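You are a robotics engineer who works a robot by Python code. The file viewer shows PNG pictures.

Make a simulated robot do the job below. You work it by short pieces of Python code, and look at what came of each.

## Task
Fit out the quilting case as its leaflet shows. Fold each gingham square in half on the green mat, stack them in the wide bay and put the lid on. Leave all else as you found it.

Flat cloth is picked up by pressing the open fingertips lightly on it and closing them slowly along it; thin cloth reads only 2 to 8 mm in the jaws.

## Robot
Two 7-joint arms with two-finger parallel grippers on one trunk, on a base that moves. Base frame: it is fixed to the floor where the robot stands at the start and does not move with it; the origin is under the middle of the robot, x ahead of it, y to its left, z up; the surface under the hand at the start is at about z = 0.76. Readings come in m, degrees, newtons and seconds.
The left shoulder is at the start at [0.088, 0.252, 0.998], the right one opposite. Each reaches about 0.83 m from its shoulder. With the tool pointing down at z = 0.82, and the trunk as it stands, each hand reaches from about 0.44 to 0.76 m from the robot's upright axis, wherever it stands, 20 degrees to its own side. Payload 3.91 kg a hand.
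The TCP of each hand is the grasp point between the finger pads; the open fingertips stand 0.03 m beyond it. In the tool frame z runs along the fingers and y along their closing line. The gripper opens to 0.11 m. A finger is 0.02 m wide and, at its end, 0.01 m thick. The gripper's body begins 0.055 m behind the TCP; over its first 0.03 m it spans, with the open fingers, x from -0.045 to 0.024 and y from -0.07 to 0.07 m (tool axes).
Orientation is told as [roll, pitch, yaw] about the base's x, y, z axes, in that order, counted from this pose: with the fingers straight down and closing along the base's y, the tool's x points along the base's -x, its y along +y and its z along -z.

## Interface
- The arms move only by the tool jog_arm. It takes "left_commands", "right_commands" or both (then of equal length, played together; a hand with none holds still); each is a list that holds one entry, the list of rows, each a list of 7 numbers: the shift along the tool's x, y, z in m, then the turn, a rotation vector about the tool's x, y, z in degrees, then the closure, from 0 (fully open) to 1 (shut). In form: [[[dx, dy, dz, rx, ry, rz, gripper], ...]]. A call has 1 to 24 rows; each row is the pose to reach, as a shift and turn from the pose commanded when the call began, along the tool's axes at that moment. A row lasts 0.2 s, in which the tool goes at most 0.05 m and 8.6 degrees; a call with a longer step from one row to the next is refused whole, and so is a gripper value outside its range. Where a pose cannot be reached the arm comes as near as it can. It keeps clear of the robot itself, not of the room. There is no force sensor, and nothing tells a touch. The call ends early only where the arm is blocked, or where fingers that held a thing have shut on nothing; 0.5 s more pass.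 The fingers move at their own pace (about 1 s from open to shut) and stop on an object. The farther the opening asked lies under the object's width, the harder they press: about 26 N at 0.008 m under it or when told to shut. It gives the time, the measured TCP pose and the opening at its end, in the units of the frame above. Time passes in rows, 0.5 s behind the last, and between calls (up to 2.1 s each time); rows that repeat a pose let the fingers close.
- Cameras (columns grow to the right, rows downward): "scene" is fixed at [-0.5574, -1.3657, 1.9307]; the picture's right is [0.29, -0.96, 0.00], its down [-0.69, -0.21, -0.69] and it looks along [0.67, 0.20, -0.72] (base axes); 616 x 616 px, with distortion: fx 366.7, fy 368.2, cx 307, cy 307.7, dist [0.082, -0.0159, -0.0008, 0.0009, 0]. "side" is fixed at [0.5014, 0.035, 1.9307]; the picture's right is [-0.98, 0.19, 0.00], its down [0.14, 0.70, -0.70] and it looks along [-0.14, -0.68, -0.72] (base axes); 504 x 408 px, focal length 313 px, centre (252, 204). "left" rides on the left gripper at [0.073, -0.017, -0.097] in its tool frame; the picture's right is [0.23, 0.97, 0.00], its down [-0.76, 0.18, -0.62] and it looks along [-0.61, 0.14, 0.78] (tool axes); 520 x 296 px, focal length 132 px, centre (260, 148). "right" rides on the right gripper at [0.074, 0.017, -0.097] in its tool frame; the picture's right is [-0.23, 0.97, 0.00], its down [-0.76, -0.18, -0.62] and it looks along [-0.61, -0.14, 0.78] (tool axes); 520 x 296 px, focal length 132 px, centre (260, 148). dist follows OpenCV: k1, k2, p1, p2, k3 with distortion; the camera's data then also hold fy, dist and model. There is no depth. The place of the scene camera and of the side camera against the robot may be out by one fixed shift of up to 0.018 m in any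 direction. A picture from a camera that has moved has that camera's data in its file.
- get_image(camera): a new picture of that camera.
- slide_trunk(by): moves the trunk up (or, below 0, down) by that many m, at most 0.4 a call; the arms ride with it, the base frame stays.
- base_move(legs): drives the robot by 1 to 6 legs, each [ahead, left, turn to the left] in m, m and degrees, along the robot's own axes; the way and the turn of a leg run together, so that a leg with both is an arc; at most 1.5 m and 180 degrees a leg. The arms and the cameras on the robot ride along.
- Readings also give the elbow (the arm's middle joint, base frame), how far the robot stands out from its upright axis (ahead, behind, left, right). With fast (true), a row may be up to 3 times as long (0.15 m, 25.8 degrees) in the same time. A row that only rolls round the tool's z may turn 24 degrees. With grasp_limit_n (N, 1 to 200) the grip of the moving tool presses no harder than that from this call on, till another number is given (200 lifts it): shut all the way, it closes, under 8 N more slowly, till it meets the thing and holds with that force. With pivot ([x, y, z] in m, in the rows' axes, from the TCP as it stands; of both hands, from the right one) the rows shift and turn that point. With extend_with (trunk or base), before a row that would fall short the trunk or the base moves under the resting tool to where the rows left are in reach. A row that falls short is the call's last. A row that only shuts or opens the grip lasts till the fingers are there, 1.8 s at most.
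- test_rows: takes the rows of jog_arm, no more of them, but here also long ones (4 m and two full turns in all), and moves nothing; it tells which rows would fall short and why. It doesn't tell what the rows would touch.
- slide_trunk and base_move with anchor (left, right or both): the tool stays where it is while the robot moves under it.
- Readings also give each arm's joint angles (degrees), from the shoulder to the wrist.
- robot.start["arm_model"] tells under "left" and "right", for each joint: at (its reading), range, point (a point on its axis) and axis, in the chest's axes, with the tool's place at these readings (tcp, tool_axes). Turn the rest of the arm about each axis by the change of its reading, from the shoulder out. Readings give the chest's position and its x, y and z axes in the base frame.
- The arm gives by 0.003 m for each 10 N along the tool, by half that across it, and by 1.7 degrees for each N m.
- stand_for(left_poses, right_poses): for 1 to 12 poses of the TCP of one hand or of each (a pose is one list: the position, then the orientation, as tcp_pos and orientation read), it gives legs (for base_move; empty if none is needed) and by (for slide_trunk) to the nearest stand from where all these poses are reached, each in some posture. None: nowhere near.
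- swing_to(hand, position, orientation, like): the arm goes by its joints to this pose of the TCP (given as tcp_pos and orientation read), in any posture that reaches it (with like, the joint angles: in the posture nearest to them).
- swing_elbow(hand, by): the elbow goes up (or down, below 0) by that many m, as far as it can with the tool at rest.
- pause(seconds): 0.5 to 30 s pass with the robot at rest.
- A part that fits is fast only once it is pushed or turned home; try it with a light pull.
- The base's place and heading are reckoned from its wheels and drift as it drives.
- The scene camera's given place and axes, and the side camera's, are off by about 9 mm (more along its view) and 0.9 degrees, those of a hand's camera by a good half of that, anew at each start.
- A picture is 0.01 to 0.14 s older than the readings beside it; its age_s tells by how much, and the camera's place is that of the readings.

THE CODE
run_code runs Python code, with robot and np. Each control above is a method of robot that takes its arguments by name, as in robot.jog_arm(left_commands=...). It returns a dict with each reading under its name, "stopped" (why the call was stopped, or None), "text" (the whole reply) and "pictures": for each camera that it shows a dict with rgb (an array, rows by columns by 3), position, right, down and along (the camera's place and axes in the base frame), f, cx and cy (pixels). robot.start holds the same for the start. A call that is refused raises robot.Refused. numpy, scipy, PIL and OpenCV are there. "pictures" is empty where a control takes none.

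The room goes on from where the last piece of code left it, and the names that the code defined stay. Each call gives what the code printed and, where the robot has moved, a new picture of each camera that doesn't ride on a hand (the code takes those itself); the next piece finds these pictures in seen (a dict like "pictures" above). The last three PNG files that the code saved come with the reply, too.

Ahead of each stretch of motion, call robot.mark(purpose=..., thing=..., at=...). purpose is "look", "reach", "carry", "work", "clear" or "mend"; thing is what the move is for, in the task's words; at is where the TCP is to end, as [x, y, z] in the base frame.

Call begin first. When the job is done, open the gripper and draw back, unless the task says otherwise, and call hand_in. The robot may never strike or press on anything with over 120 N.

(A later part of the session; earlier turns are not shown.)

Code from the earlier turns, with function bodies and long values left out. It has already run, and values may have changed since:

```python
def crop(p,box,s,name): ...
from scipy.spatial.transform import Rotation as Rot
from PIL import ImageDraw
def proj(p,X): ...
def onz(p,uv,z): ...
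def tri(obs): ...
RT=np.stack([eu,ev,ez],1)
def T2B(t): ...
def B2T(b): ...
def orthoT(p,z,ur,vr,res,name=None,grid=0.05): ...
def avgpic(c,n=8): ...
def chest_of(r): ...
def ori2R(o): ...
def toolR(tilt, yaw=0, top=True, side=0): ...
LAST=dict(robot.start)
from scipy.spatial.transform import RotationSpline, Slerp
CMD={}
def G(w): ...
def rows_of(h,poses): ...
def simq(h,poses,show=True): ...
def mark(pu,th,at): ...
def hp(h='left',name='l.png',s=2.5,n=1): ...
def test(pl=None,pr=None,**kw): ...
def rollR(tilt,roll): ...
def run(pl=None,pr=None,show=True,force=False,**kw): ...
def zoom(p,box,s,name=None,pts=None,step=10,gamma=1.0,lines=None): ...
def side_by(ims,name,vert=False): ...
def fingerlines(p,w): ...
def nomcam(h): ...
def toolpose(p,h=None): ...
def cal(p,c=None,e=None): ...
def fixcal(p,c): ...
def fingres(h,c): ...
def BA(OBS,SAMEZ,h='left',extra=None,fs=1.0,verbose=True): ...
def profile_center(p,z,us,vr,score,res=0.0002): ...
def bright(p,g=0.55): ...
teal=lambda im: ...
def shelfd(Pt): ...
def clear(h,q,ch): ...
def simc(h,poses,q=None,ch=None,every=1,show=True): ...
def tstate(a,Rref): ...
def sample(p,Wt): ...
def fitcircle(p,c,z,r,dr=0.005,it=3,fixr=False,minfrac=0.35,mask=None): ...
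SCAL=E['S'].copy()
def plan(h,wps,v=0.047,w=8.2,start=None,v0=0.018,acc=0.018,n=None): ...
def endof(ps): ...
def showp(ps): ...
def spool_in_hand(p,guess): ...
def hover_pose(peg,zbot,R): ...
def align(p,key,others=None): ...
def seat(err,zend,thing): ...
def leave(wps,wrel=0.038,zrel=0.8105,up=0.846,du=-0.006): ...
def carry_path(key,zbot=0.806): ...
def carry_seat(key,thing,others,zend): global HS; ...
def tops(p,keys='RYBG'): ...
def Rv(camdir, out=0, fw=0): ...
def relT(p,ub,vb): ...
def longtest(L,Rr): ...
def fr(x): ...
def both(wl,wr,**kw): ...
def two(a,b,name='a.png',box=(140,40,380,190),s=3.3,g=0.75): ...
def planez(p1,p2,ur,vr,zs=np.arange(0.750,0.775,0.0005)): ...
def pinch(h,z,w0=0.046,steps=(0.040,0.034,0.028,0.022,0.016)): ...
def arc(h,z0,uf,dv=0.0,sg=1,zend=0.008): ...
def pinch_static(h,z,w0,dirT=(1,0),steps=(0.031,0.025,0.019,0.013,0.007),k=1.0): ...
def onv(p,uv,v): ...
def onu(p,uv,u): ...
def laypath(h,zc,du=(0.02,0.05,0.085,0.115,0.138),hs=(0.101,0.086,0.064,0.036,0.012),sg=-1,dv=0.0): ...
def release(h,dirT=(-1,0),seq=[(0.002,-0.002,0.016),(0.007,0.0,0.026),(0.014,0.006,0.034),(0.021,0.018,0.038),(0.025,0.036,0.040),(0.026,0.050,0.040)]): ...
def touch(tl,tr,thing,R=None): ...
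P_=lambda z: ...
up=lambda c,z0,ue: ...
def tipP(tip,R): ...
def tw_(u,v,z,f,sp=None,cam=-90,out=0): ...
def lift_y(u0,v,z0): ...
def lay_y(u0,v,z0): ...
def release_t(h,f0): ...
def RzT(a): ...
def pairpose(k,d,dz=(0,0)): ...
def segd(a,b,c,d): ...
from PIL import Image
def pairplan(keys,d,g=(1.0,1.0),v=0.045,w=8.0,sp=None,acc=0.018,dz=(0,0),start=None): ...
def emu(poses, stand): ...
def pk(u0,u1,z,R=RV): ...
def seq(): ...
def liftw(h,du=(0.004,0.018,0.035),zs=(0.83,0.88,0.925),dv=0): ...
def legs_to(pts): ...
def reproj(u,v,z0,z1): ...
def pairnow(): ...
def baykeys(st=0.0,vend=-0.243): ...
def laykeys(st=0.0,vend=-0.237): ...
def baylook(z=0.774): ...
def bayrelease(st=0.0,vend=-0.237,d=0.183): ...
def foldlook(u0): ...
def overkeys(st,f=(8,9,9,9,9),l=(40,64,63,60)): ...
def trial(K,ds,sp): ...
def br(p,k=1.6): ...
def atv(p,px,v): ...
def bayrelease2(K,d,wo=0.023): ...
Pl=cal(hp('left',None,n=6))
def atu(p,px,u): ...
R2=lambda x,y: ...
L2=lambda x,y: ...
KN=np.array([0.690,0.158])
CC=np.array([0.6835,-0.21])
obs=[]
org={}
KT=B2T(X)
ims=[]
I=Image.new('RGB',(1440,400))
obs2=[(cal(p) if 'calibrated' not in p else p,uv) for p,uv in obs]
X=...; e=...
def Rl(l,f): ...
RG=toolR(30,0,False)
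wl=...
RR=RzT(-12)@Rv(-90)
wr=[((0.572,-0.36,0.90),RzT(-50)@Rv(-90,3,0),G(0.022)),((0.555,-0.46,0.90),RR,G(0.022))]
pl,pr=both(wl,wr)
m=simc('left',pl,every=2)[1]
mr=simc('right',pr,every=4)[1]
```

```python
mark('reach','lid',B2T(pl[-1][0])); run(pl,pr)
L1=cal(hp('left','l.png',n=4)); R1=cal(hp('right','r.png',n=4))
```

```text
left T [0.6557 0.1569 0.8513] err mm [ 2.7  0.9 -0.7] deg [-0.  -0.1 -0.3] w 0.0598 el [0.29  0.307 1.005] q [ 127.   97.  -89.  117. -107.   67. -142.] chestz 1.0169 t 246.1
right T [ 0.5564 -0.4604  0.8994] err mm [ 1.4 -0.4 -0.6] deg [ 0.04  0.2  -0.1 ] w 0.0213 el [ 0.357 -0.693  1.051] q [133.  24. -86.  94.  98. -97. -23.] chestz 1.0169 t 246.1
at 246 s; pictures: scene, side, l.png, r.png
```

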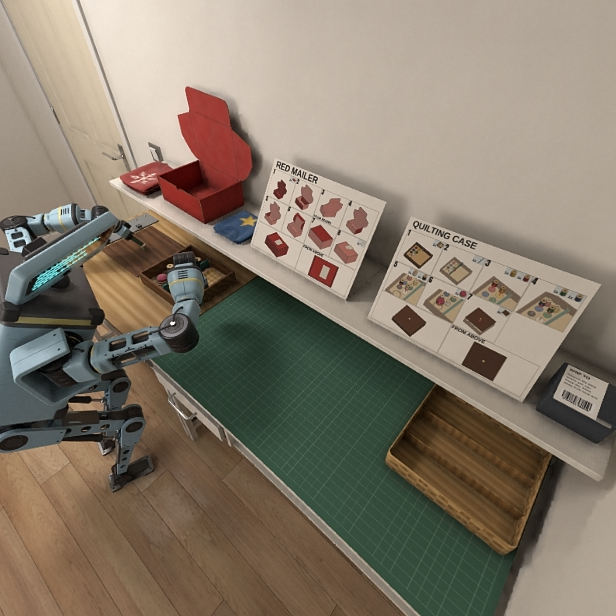

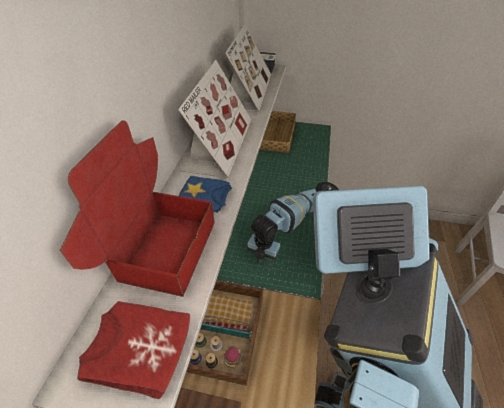

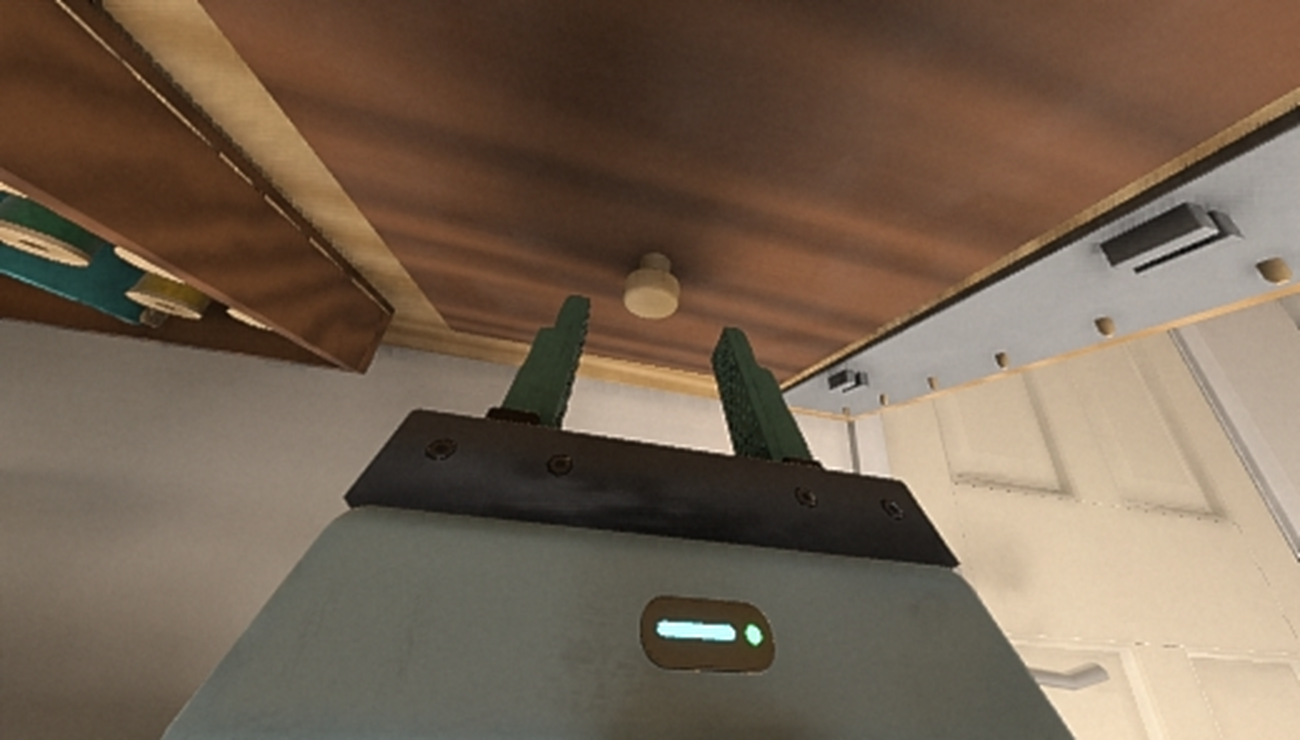

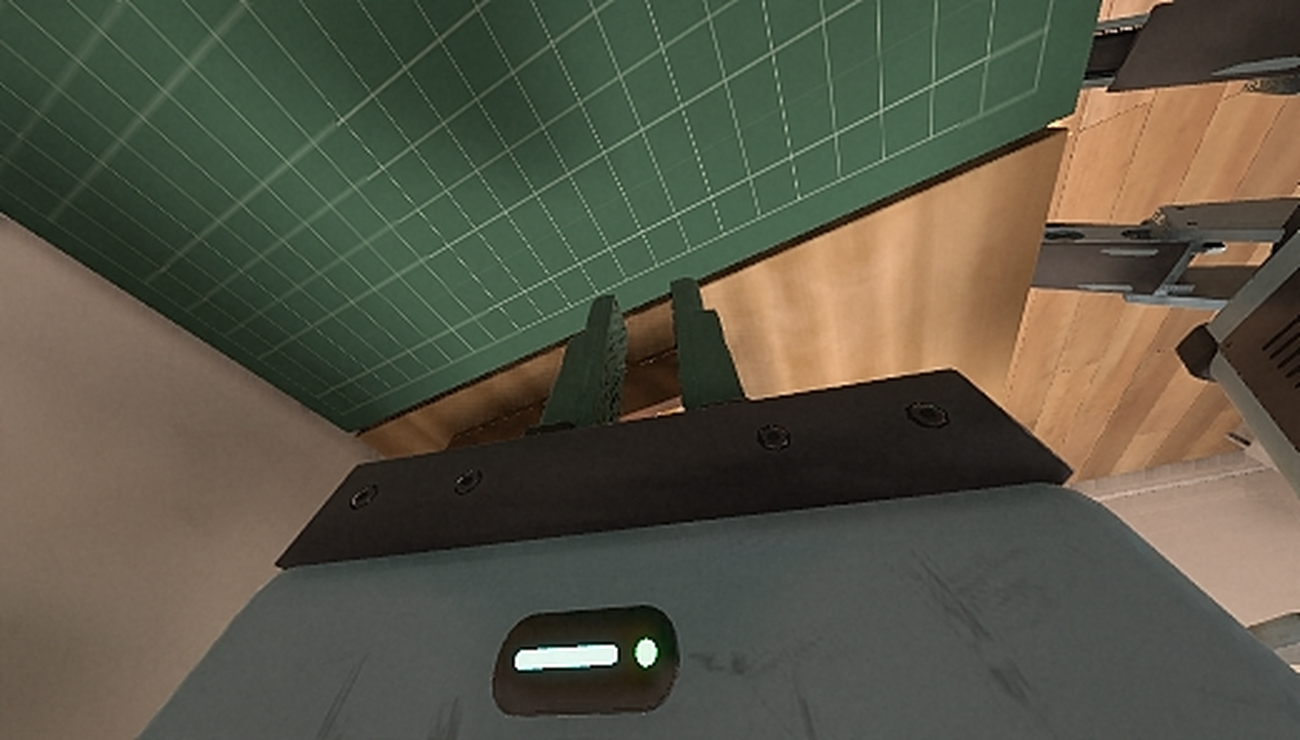

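```python
crop(br(L1,1.5),(235,90,285,140),18,'c.png')
orthoT(br(L1,1.5),0.7688,(0.53,0.90),(-0.08,0.36),0.0004,'l.png',0.02)
orthoT(br(L1,2.0),0.823,(0.53,0.90),(-0.20,0.04),0.0004,'r.png',0.02)
```

```text
at 246 s; pictures: c.png, l.png, r.png
```

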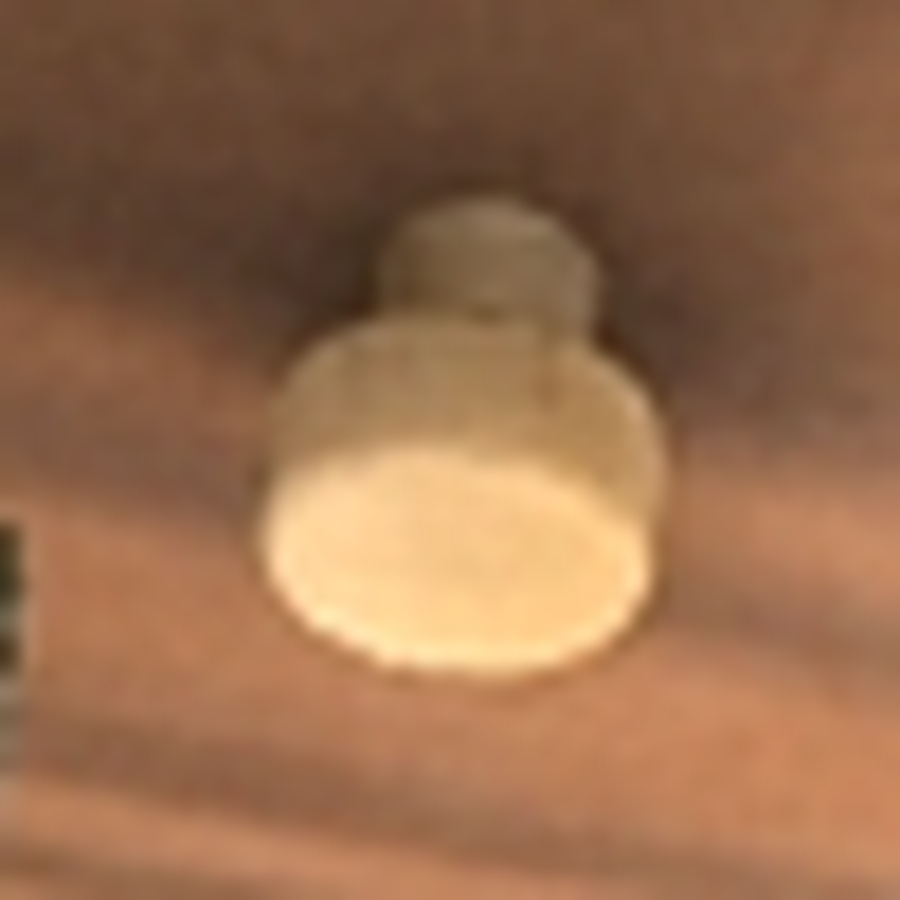

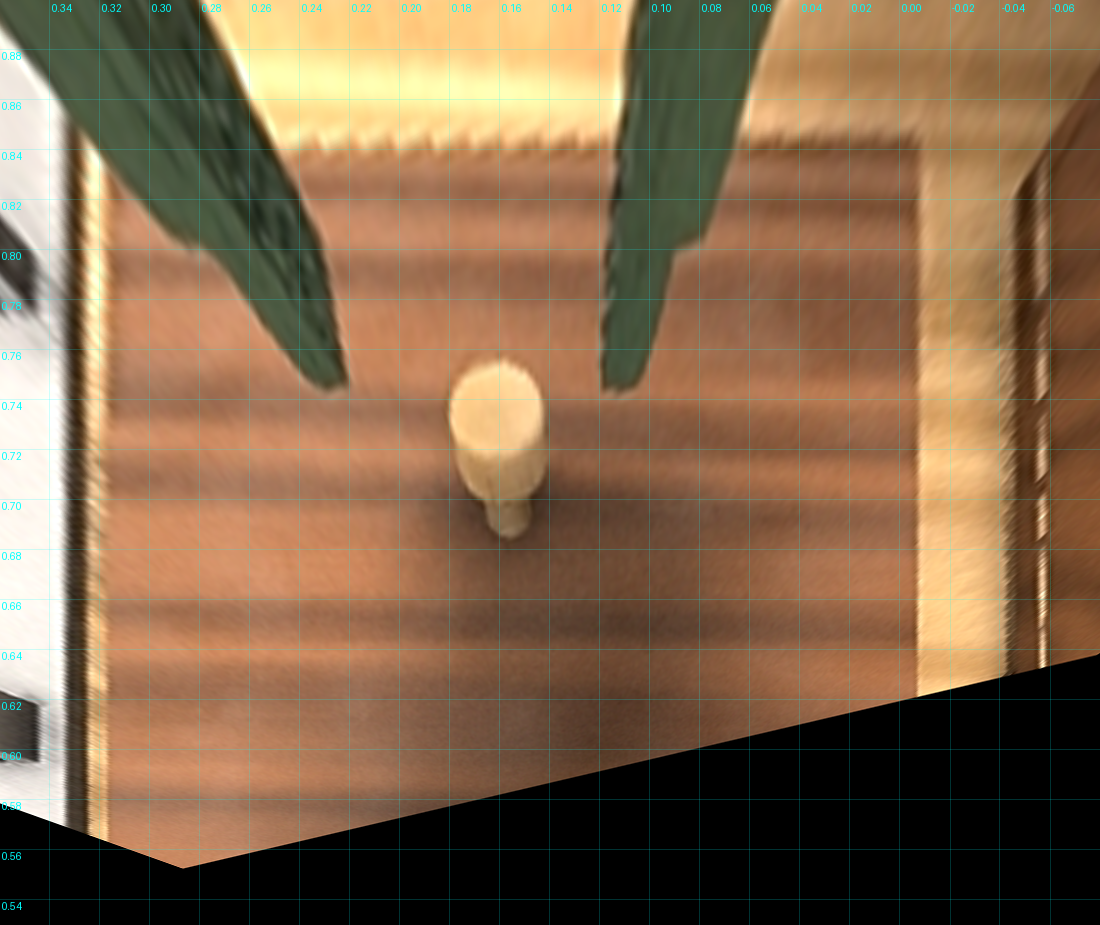

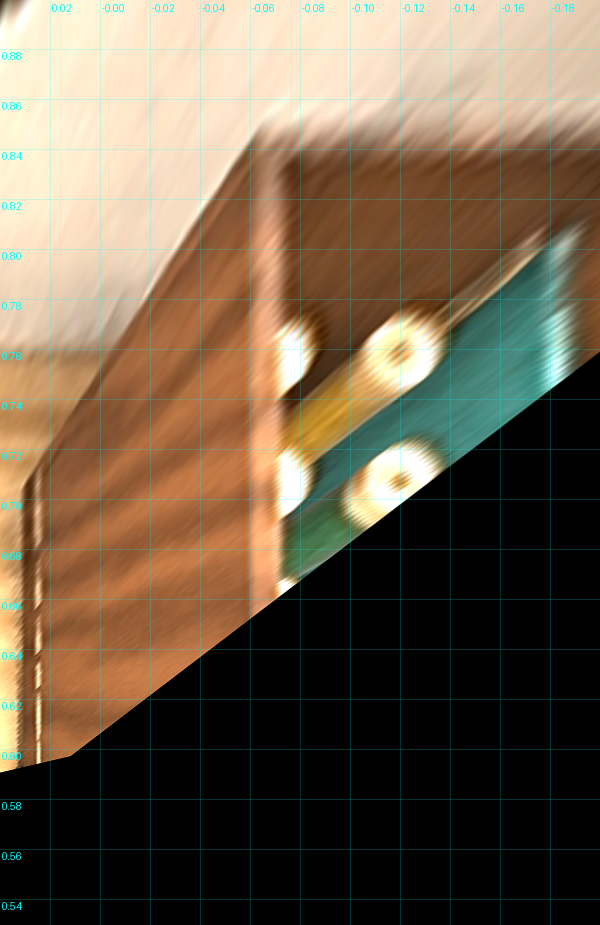

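```python
GP=np.array([0.6827,0.1555,0.806])
pl=plan('left',[(GP,RG,G(0.046))],v=0.025,v0=0.012,acc=0.008)
pl=pl+[(pl[-1][0],RG,G(0.032)),(pl[-1][0],RG,1.0)]
mark('reach','lid',GP); run(pl)
L2_=cal(hp('left','l.png',n=4))
orthoT(br(L2_,1.5),0.7706,(0.55,0.88),(-0.08,0.36),0.0004,'r.png',0.02)
```

```text
left T [0.6856 0.1553 0.8048] err mm [ 2.9 -0.2 -1.2] deg [-0.  -0.1 -0.4] w 0.029 el [0.319 0.299 1.003] q [ 122.   92.  -93.  111. -111.   59. -141.] chestz 1.0169 t 248.2
at 248 s; pictures: scene, side, l.png, r.png
```

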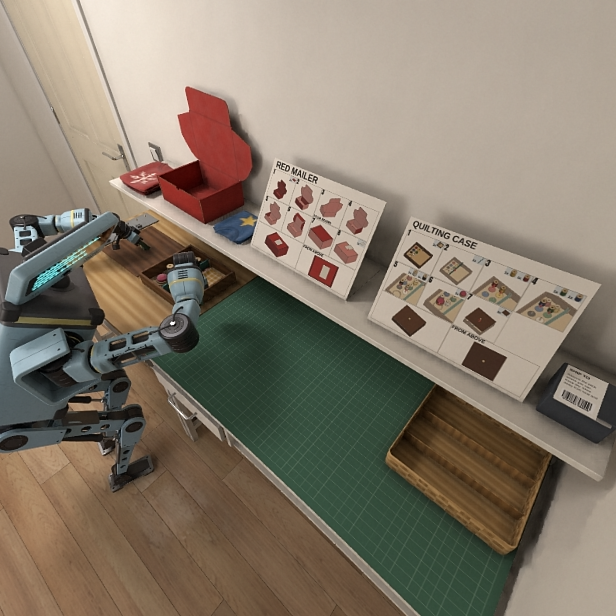

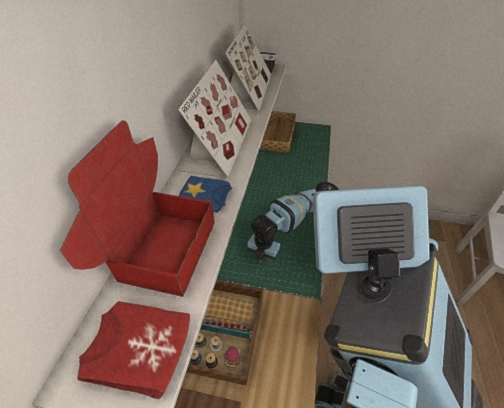

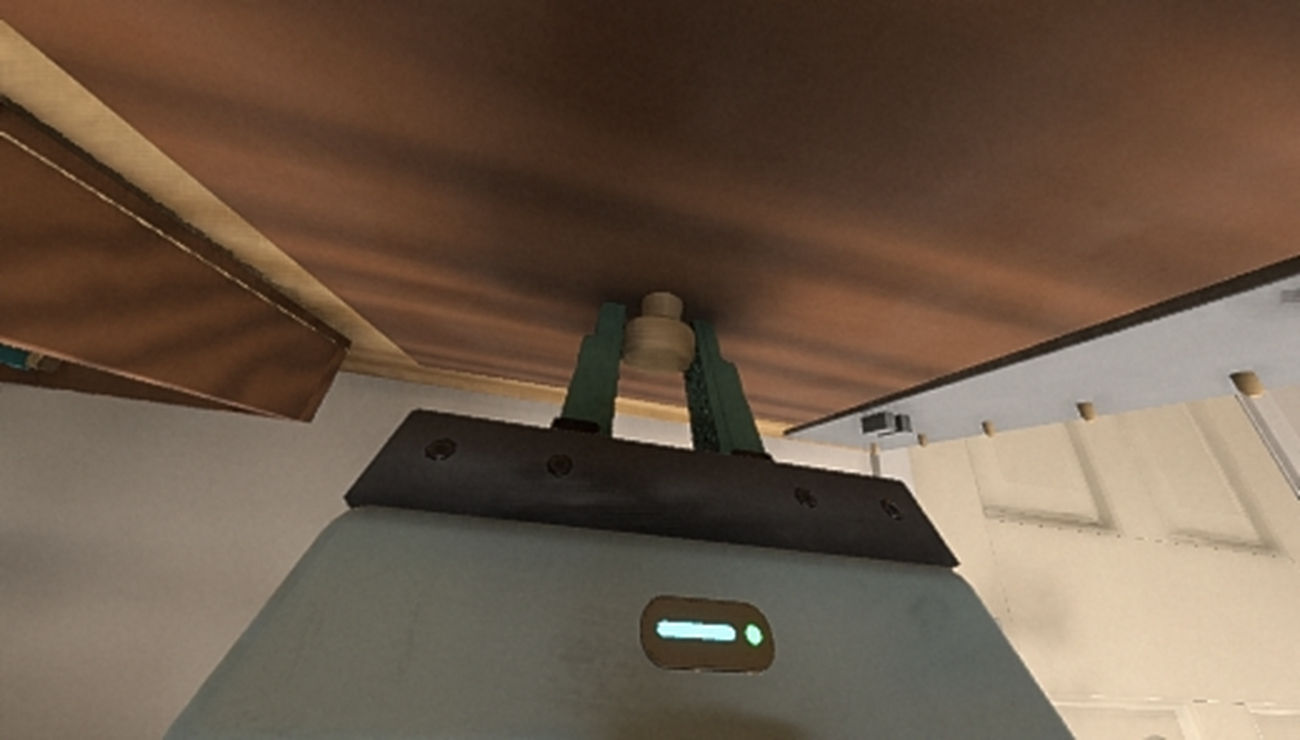

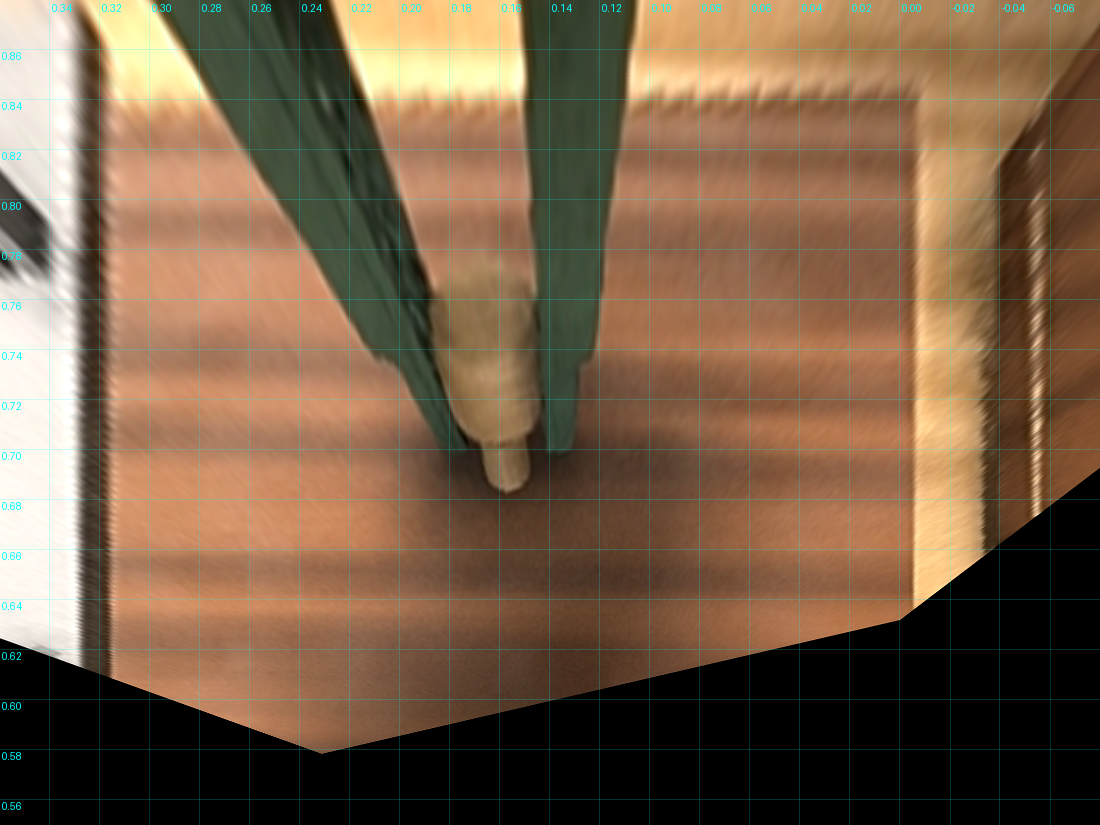

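```python
G0=B2T(LAST['left_tcp_pos']).copy(); RG0=ori2R(LAST['left_orientation']); c0=B2T(CMD['left']['p'])
RV2=RzT(-12)@Rv(-90,24,0)
wl=[(c0+[0,0,0.02],RG,1.0),(c0+[-0.002,-0.006,0.06],RG,1.0),(c0+[-0.004,-0.022,0.082],RG,1.0)]
wr=[((0.555,-0.455,0.895),RV2,G(0.07))]
pl,pr=both(wl,wr,v=0.025,v0=0.006,acc=0.006); print(len(pl),simc('left',pl,show=False)[1],simc('right',pr,show=False)[1])
mark('carry','lid',B2T(pl[-1][0])); run(pl,pr)
L3=cal(hp('left','l.png',n=4)); R2_=cal(hp('right','r.png',n=4))
dz=B2T(LAST['left_tcp_pos'])[2]-G0[2]; print(dz)
orthoT(br(L3,1.5),0.7706+dz,(0.55,0.88),(-0.10,0.34),0.0004,'c.png',0.02)
```

```text
8 0.026483822221941976 0.041554311907956755
left T [0.6817 0.1334 0.8865] err mm [ 3.  -0.1 -1.5] deg [-0.  -0.1 -0.4] w 0.029 el [0.328 0.297 1.009] q [ 126.   91.  -83.  113. -105.   74. -141.] chestz 1.0161 t 250.2
right T [ 0.5564 -0.4552  0.8949] err mm [ 1.4 -0.2 -0.1] deg [-0.16  0.22 -0.22] w 0.0695 el [ 0.323 -0.74   1.006] q [125.  35. -78.  99. 102. -81. -28.] chestz 1.0161 t 250.2
0.0817
at 250 s; pictures: scene, side, l.png, r.png, c.png
```

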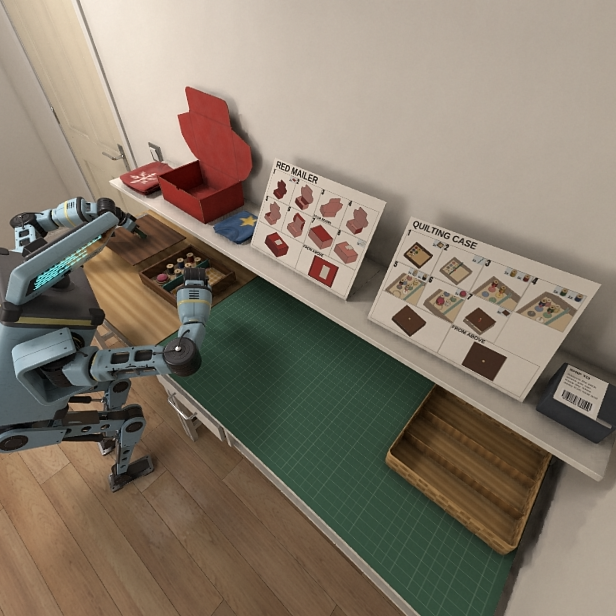

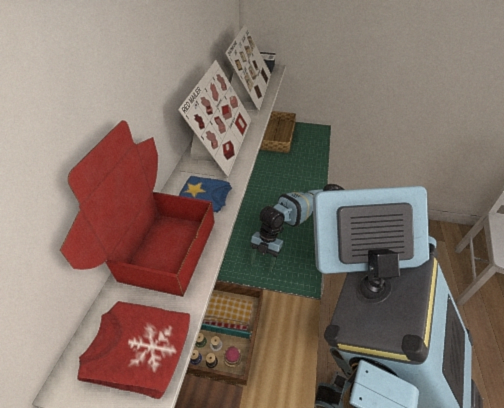

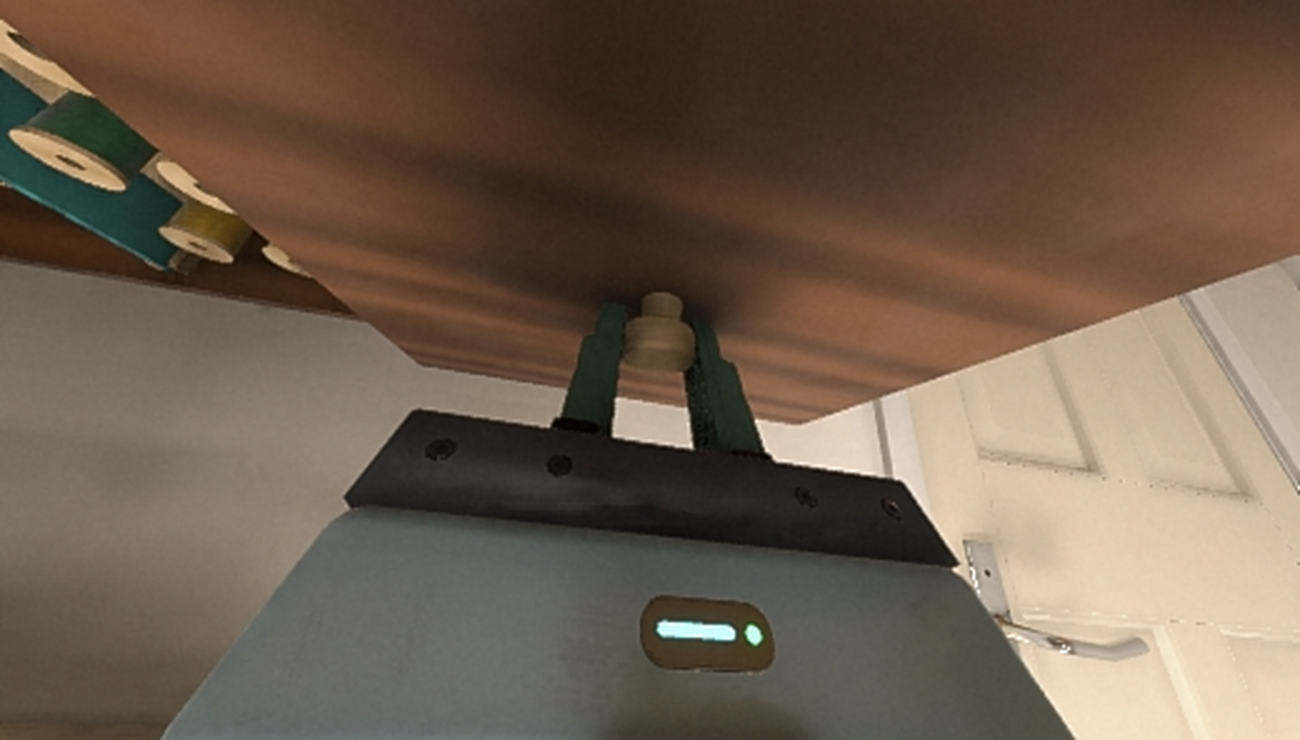

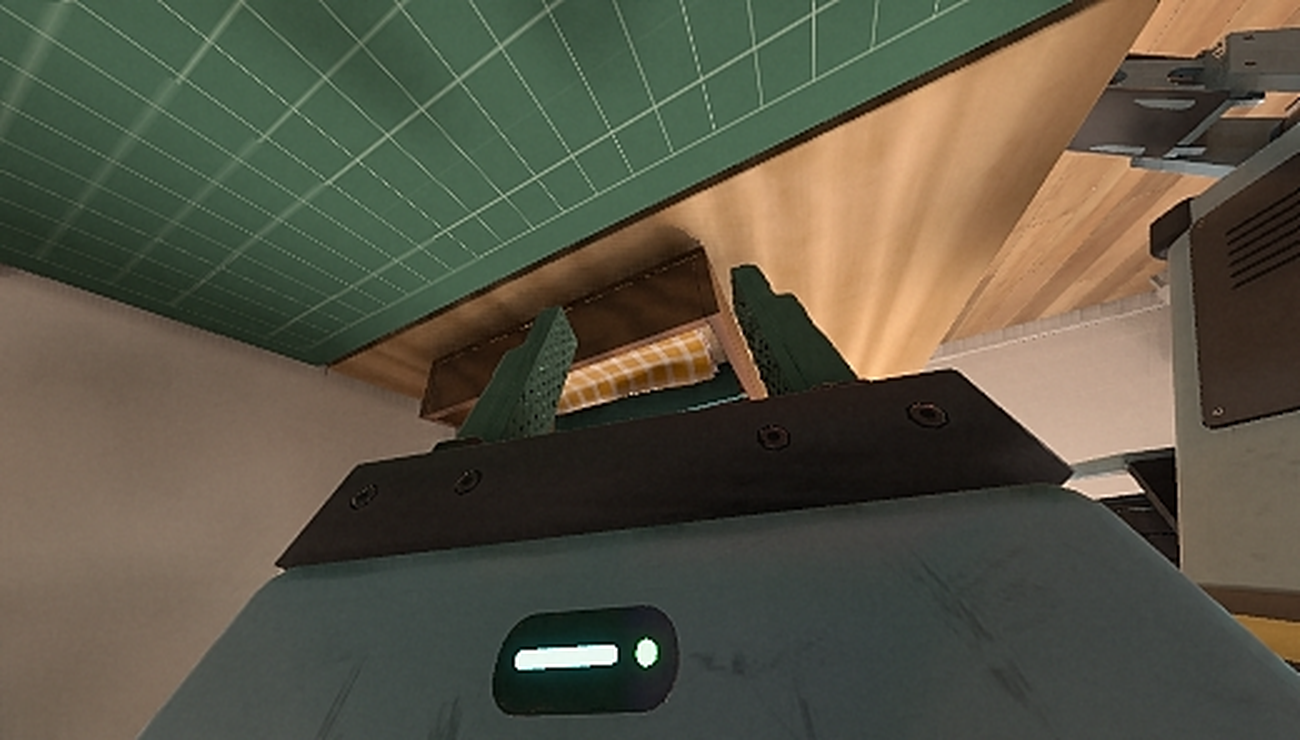

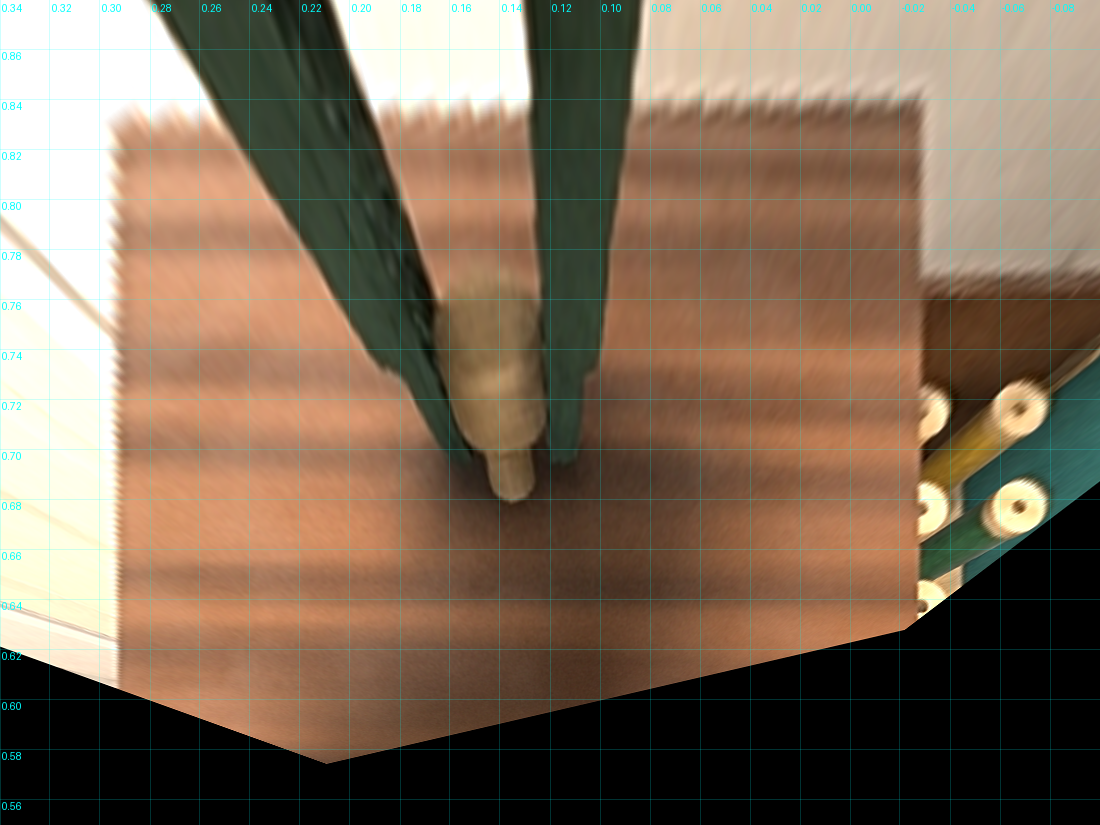

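```python
RP=RzT(0.5)@RG
zc=c0[2]+0.0605
wl=[((0.677,-0.03,c0[2]+0.082),RP,1.0),((0.6757,-0.185,c0[2]+0.079),RP,1.0,0.025),((0.6756,-0.2114,zc+0.008),RP,1.0,0.005)]
pl=plan('left',wl,v=0.042,v0=0.012,acc=0.008); print(len(pl),simc('left',pl,every=3)[1])
mark('carry','lid',B2T(pl[-1][0])); run(pl)
L4=cal(hp('left','l.png',n=4)); R3=cal(hp('right',None,n=6)); crop(br(R3,1.6),(150,80,330,185),7.5,'r.png')
```

```text
[0.678 0.065 0.888] [ 127.   84.  -83.  119. -109.   78. -128.] e0.0000 el [0.366 0.28  1.01 ] wr [0.583 0.064 1.053] clear 0.027
[ 0.677 -0.055  0.888] [ 127.   66.  -83.  121. -113.   86. -110.] e0.0000 el [0.45  0.221 1.013] wr [ 0.582 -0.056  1.052] clear 0.028
[ 0.676 -0.165  0.886] [ 128.   47.  -85.  115. -115.   92.  -99.] e0.0000 el [0.514 0.133 1.017] wr [ 0.581 -0.166  1.05 ] clear 0.030
[ 0.676 -0.211  0.874] [ 127.   39.  -86.  111. -117.   92.  -95.] e0.0000 el [0.532 0.091 1.013] wr [ 0.581 -0.212  1.039] clear 0.037
12 0.026637142271803242
left T [ 0.677  -0.211   0.8738] err mm [ 1.4  0.4 -0.7] deg [ 0.09 -0.4  -0.05] w 0.029 el [0.531 0.092 1.023] q [ 129.   40.  -89.  111. -117.   90.  -94.] chestz 1.0168 t 253.3
at 253 s; pictures: scene, side, l.png, r.png
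```

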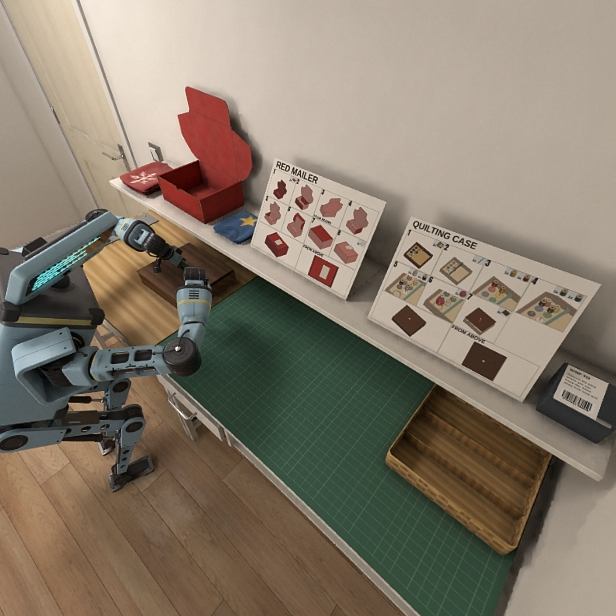

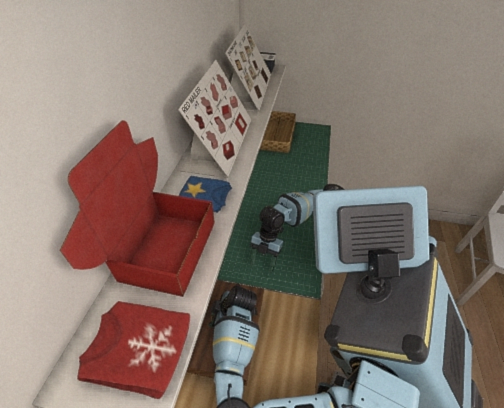

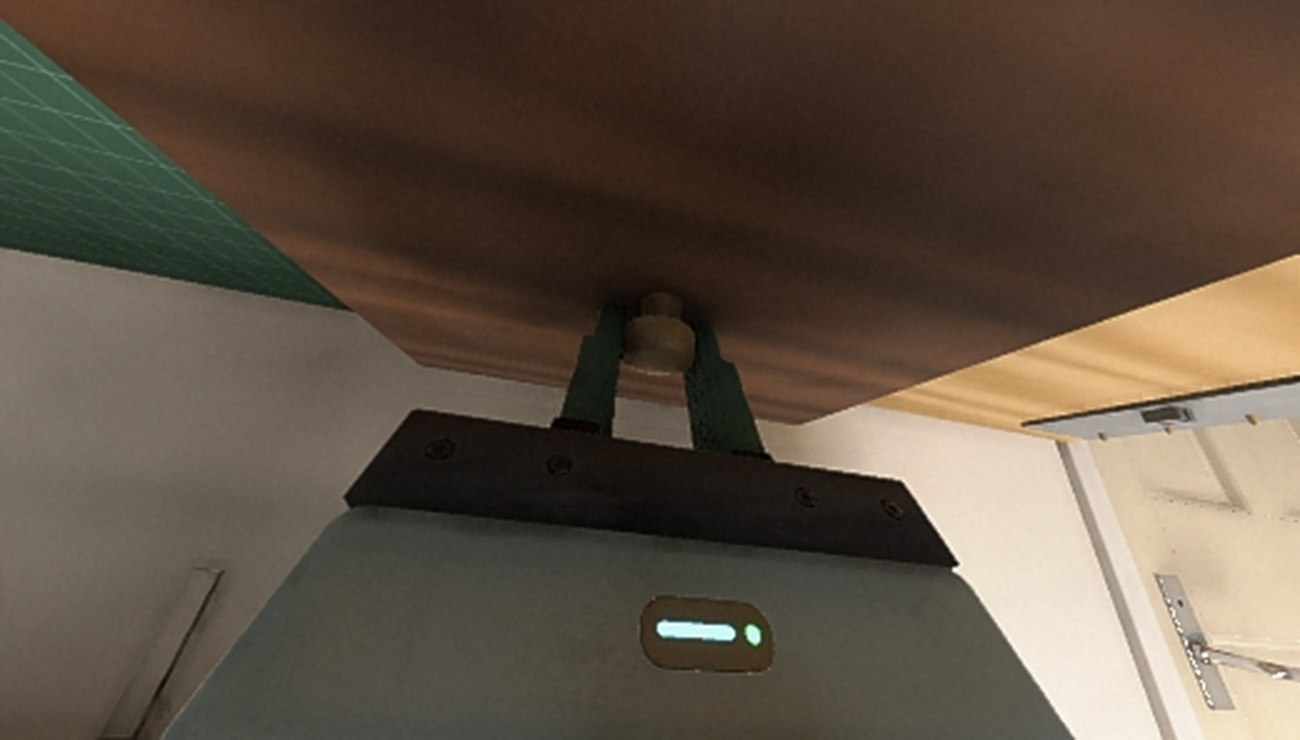

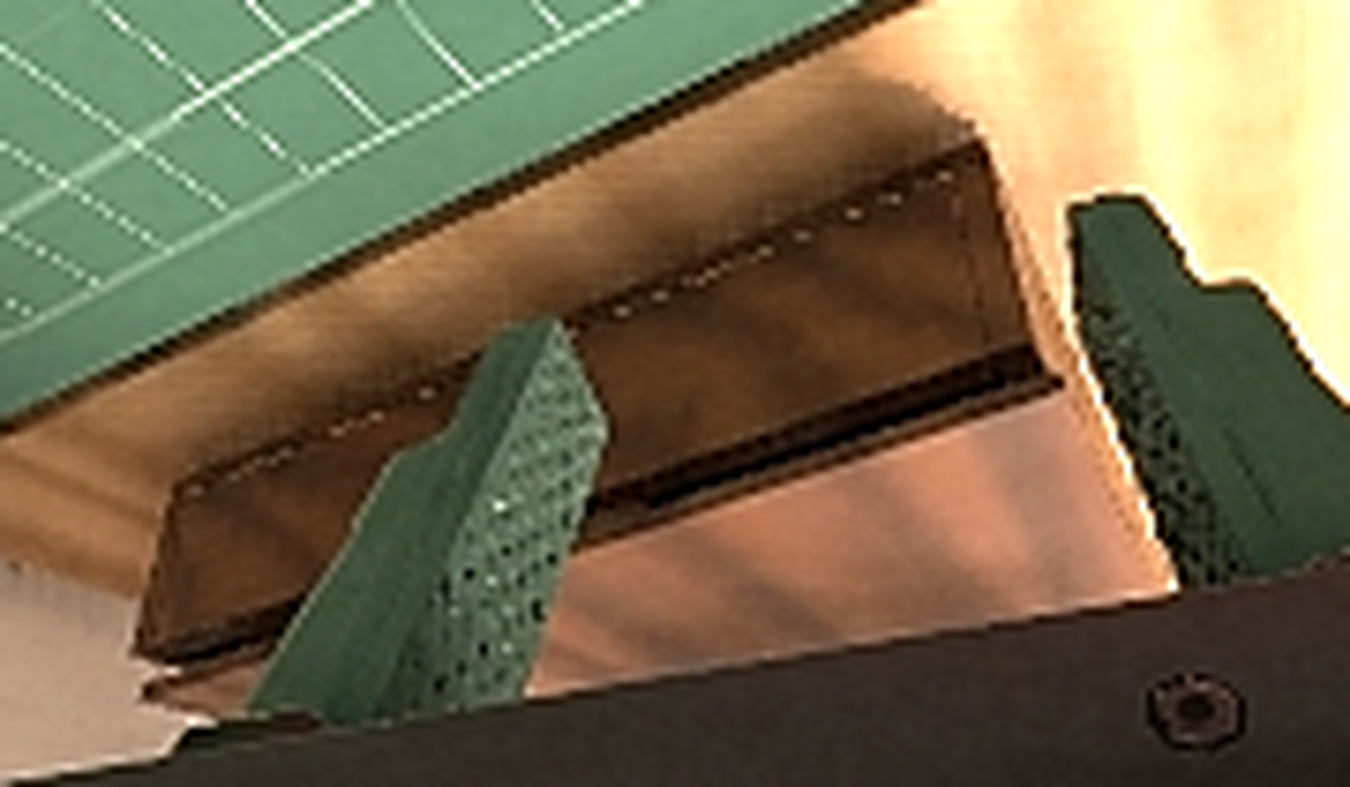

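```python
def grid4(boxes,ps,s,name,k=2.2):
    ims=[Image.fromarray(br(p,k)['rgb']).crop(b).resize(((b[2]-b[0])*s,(b[3]-b[1])*s),Image.BICUBIC) for p in ps for b in boxes]
    w,h=ims[0].size; I=Image.new('RGB',(w*len(boxes),h*len(ps)))
    for i,m in enumerate(ims): I.paste(m,(w*(i%len(boxes)),h*(i//len(boxes))))
    I.save(name)
BX=[(160,152,192,180),(270,114,302,142)]
grid4(BX,[R2_,R3],20,'c.png')
S=fixcal(avgpic('scene',6),SCAL); crop(br(S,1.8),(130,235,245,320),11,'s.png')
D=avgpic('side',6); crop(br(D,1.6),(180,275,275,395),9,'d.png')
```

```text
at 253 s; pictures: c.png, s.png, d.png
```

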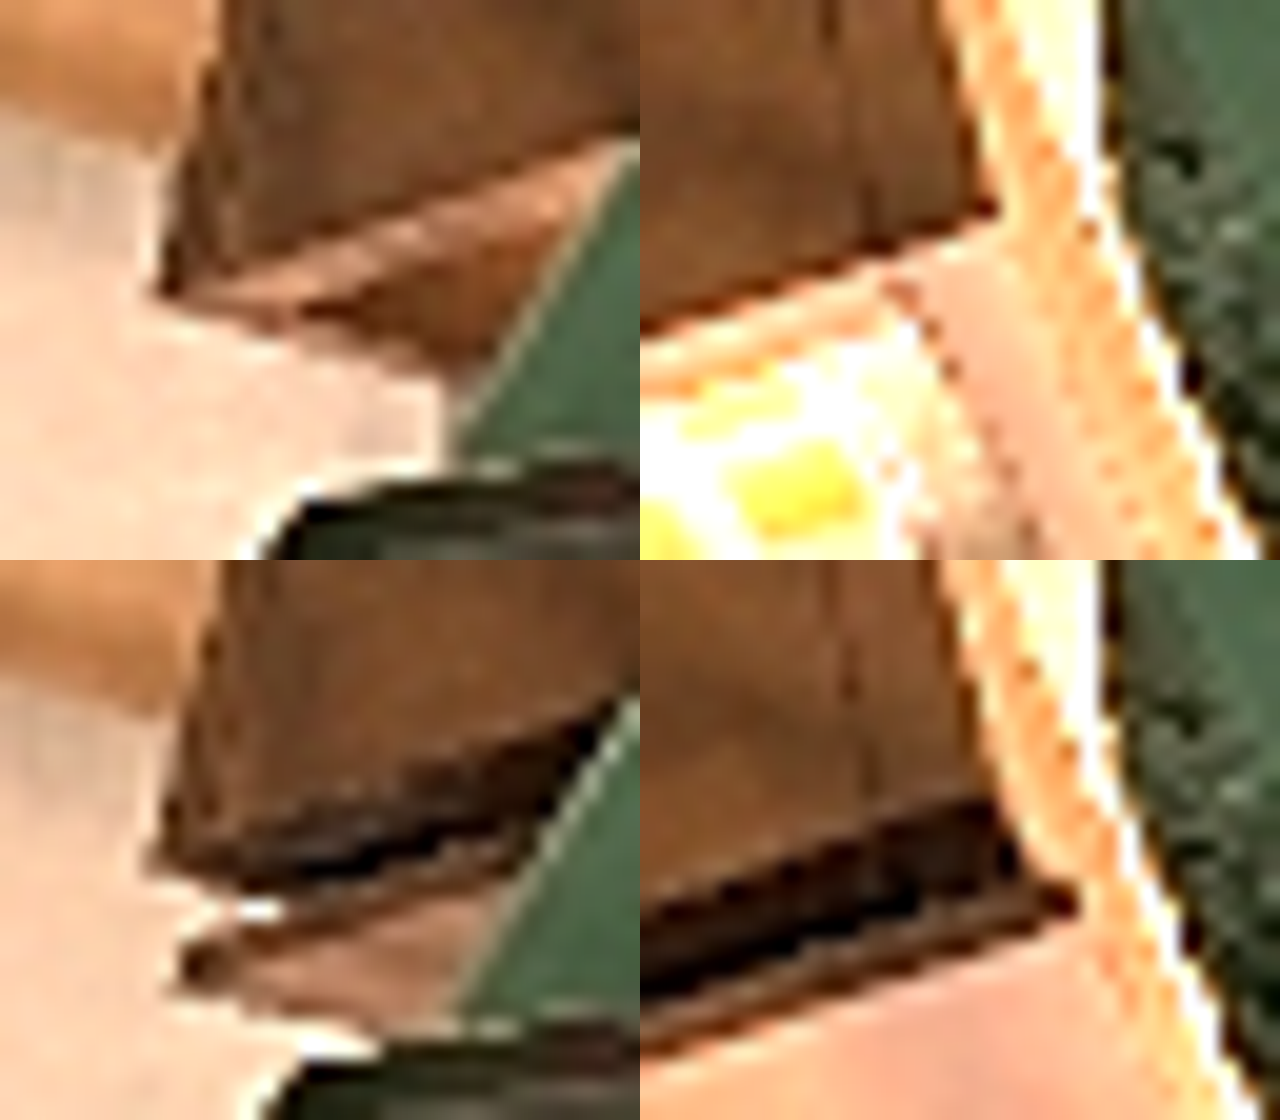

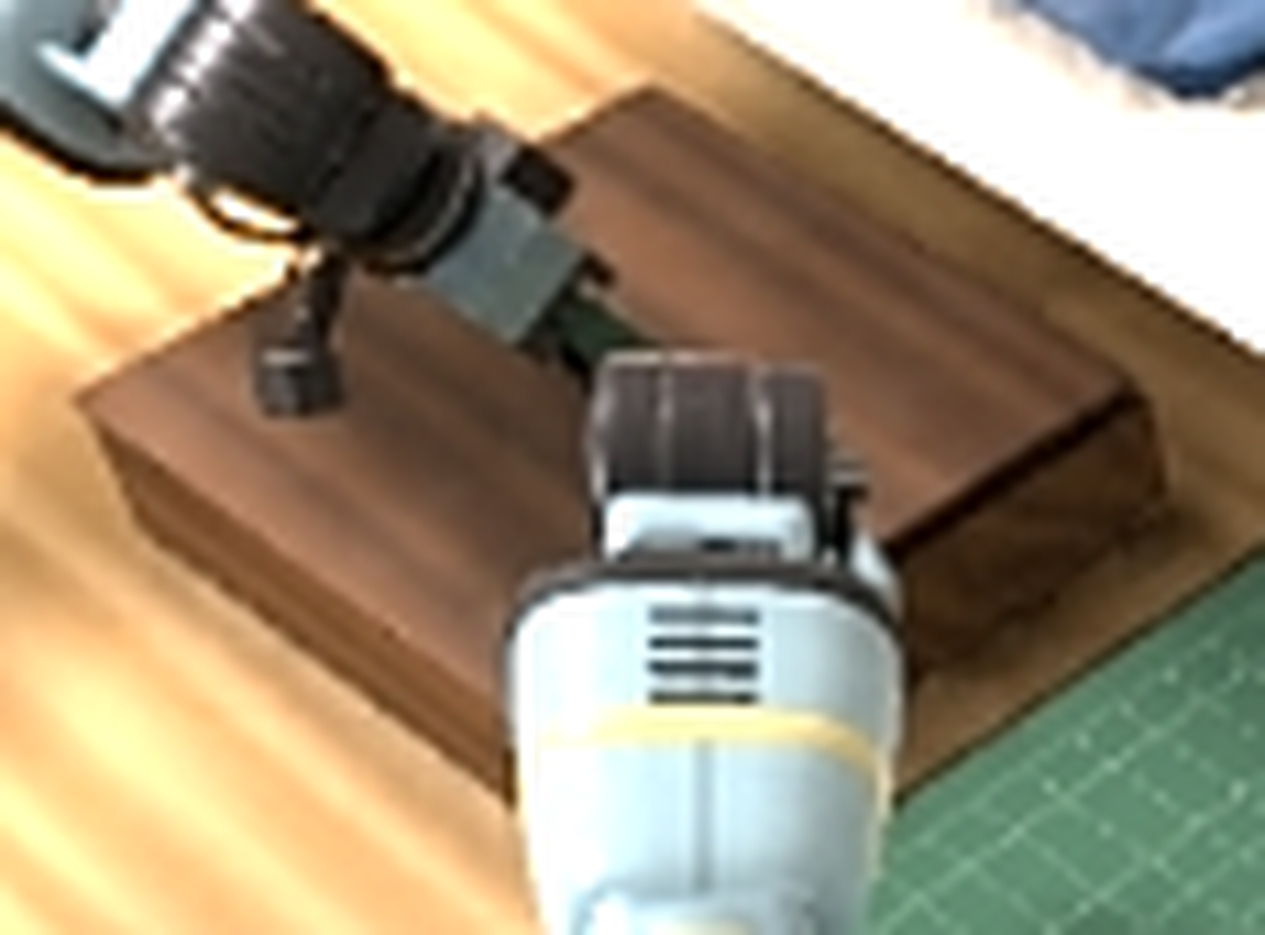

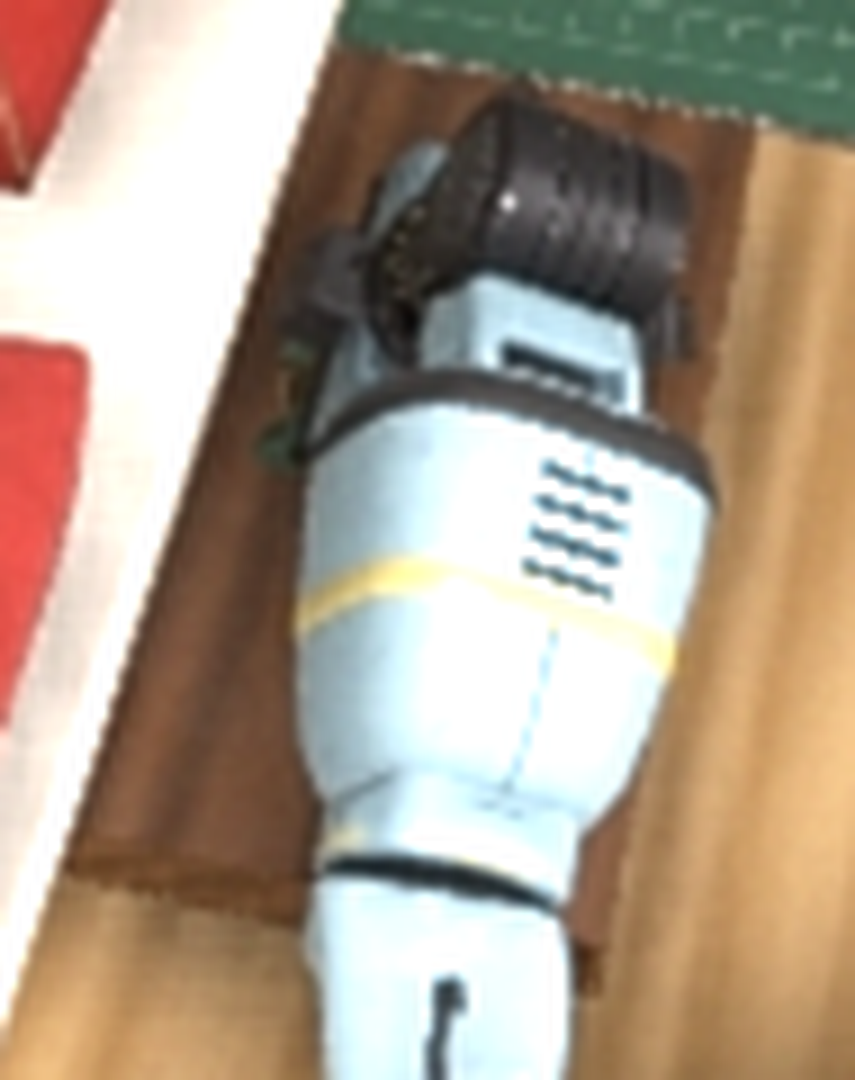

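```python
rn=B2T(onz(R3,(288.0,124.75),0.823)); rf=B2T(onz(R3,(167.6,166.85),0.823)); print('cam',B2T(R3['position']),'rim',rn,rf,np.linalg.norm(rf-rn))
for z in (0.834,0.836,0.838,0.840,0.842):
    a=B2T(onz(R3,(292.0,131.9),z)); b=B2T(onz(R3,(168.6,173.25),z)); print(z,(a-rn).round(4),(b-rf).round(4),round(np.linalg.norm(a-b),4))
a=B2T(onz(R3,(292.0,131.9),0.838)); b=B2T(onz(R3,(168.6,173.25),0.838))
print('thick near',0.838-atv(R3,(291.5,130.0),a[1])[2],'far',0.838-atv(R3,(169.0,171.5),b[1])[2])
print('foot near',B2T(onz(R3,(150+985/7.5,80+138/7.5),0.7625)),'foot far',B2T(onz(R3,(150+175/7.5,80+485/7.5),0.7625)))
```

```text
cam [ 0.5199 -0.5473  0.9545] rim [ 0.5388 -0.3657  0.823 ] [ 0.8402 -0.3607  0.823 ] 0.30142112237360685
0.834 [-0.0028  0.0073  0.011 ] [0.0099 0.0119 0.011 ] 0.3142
0.836 [-0.003   0.0042  0.013 ] [0.0044 0.0086 0.013 ] 0.3089
0.838 [-0.0033  0.0011  0.015 ] [-0.0011  0.0053  0.015 ] 0.3037
0.84 [-0.0036 -0.0021  0.017 ] [-0.0066  0.002   0.017 ] 0.2985
0.842 [-0.0038 -0.0052  0.019 ] [-0.012  -0.0013  0.019 ] 0.2933
thick near 0.0036999999999999256 far 0.0043999999999999595
foot near [ 0.539  -0.3674  0.7625] foot far [ 0.8369 -0.3622  0.7625]
at 253 s; pictures: none, as the robot has not moved
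```

```python
def RTv(rv): return RT@Rot.from_rotvec(rv,degrees=True).as_matrix()@RT.T
def lidmove(dT,rv=(0,0,0),n=3,g=1.0):
    c=CMD['left']; piv=T2B(B2T(c['p'])+[0.0064,0.0015,-0.038]); out=[]
    for k in range(1,n+1):
        t=k/n; t=t*(2-t); Q=RTv(np.array(rv)*t); out.append((piv+T2B(np.array(dT)*t)+Q@(c['p']-piv),Q@c['R'],g))
    return out
pl=lidmove((0.0033,-0.0018,-0.0062),(0,0.3,-0.3))
mark('carry','lid',B2T(pl[-1][0])); run(pl)
R4=cal(hp('right',None,n=8)); grid4(BX,[R3,R4],20,'c.png')
```

```text
left T [ 0.6806 -0.2129  0.8692] err mm [1.5 0.3 0.9] deg [-0.17 -0.4  -0.1 ] w 0.029 el [0.532 0.091 1.02 ] q [ 128.   39.  -89.  110. -117.   90.  -95.] chestz 1.0169 t 254.0
at 254 s; pictures: scene, side, c.png
```

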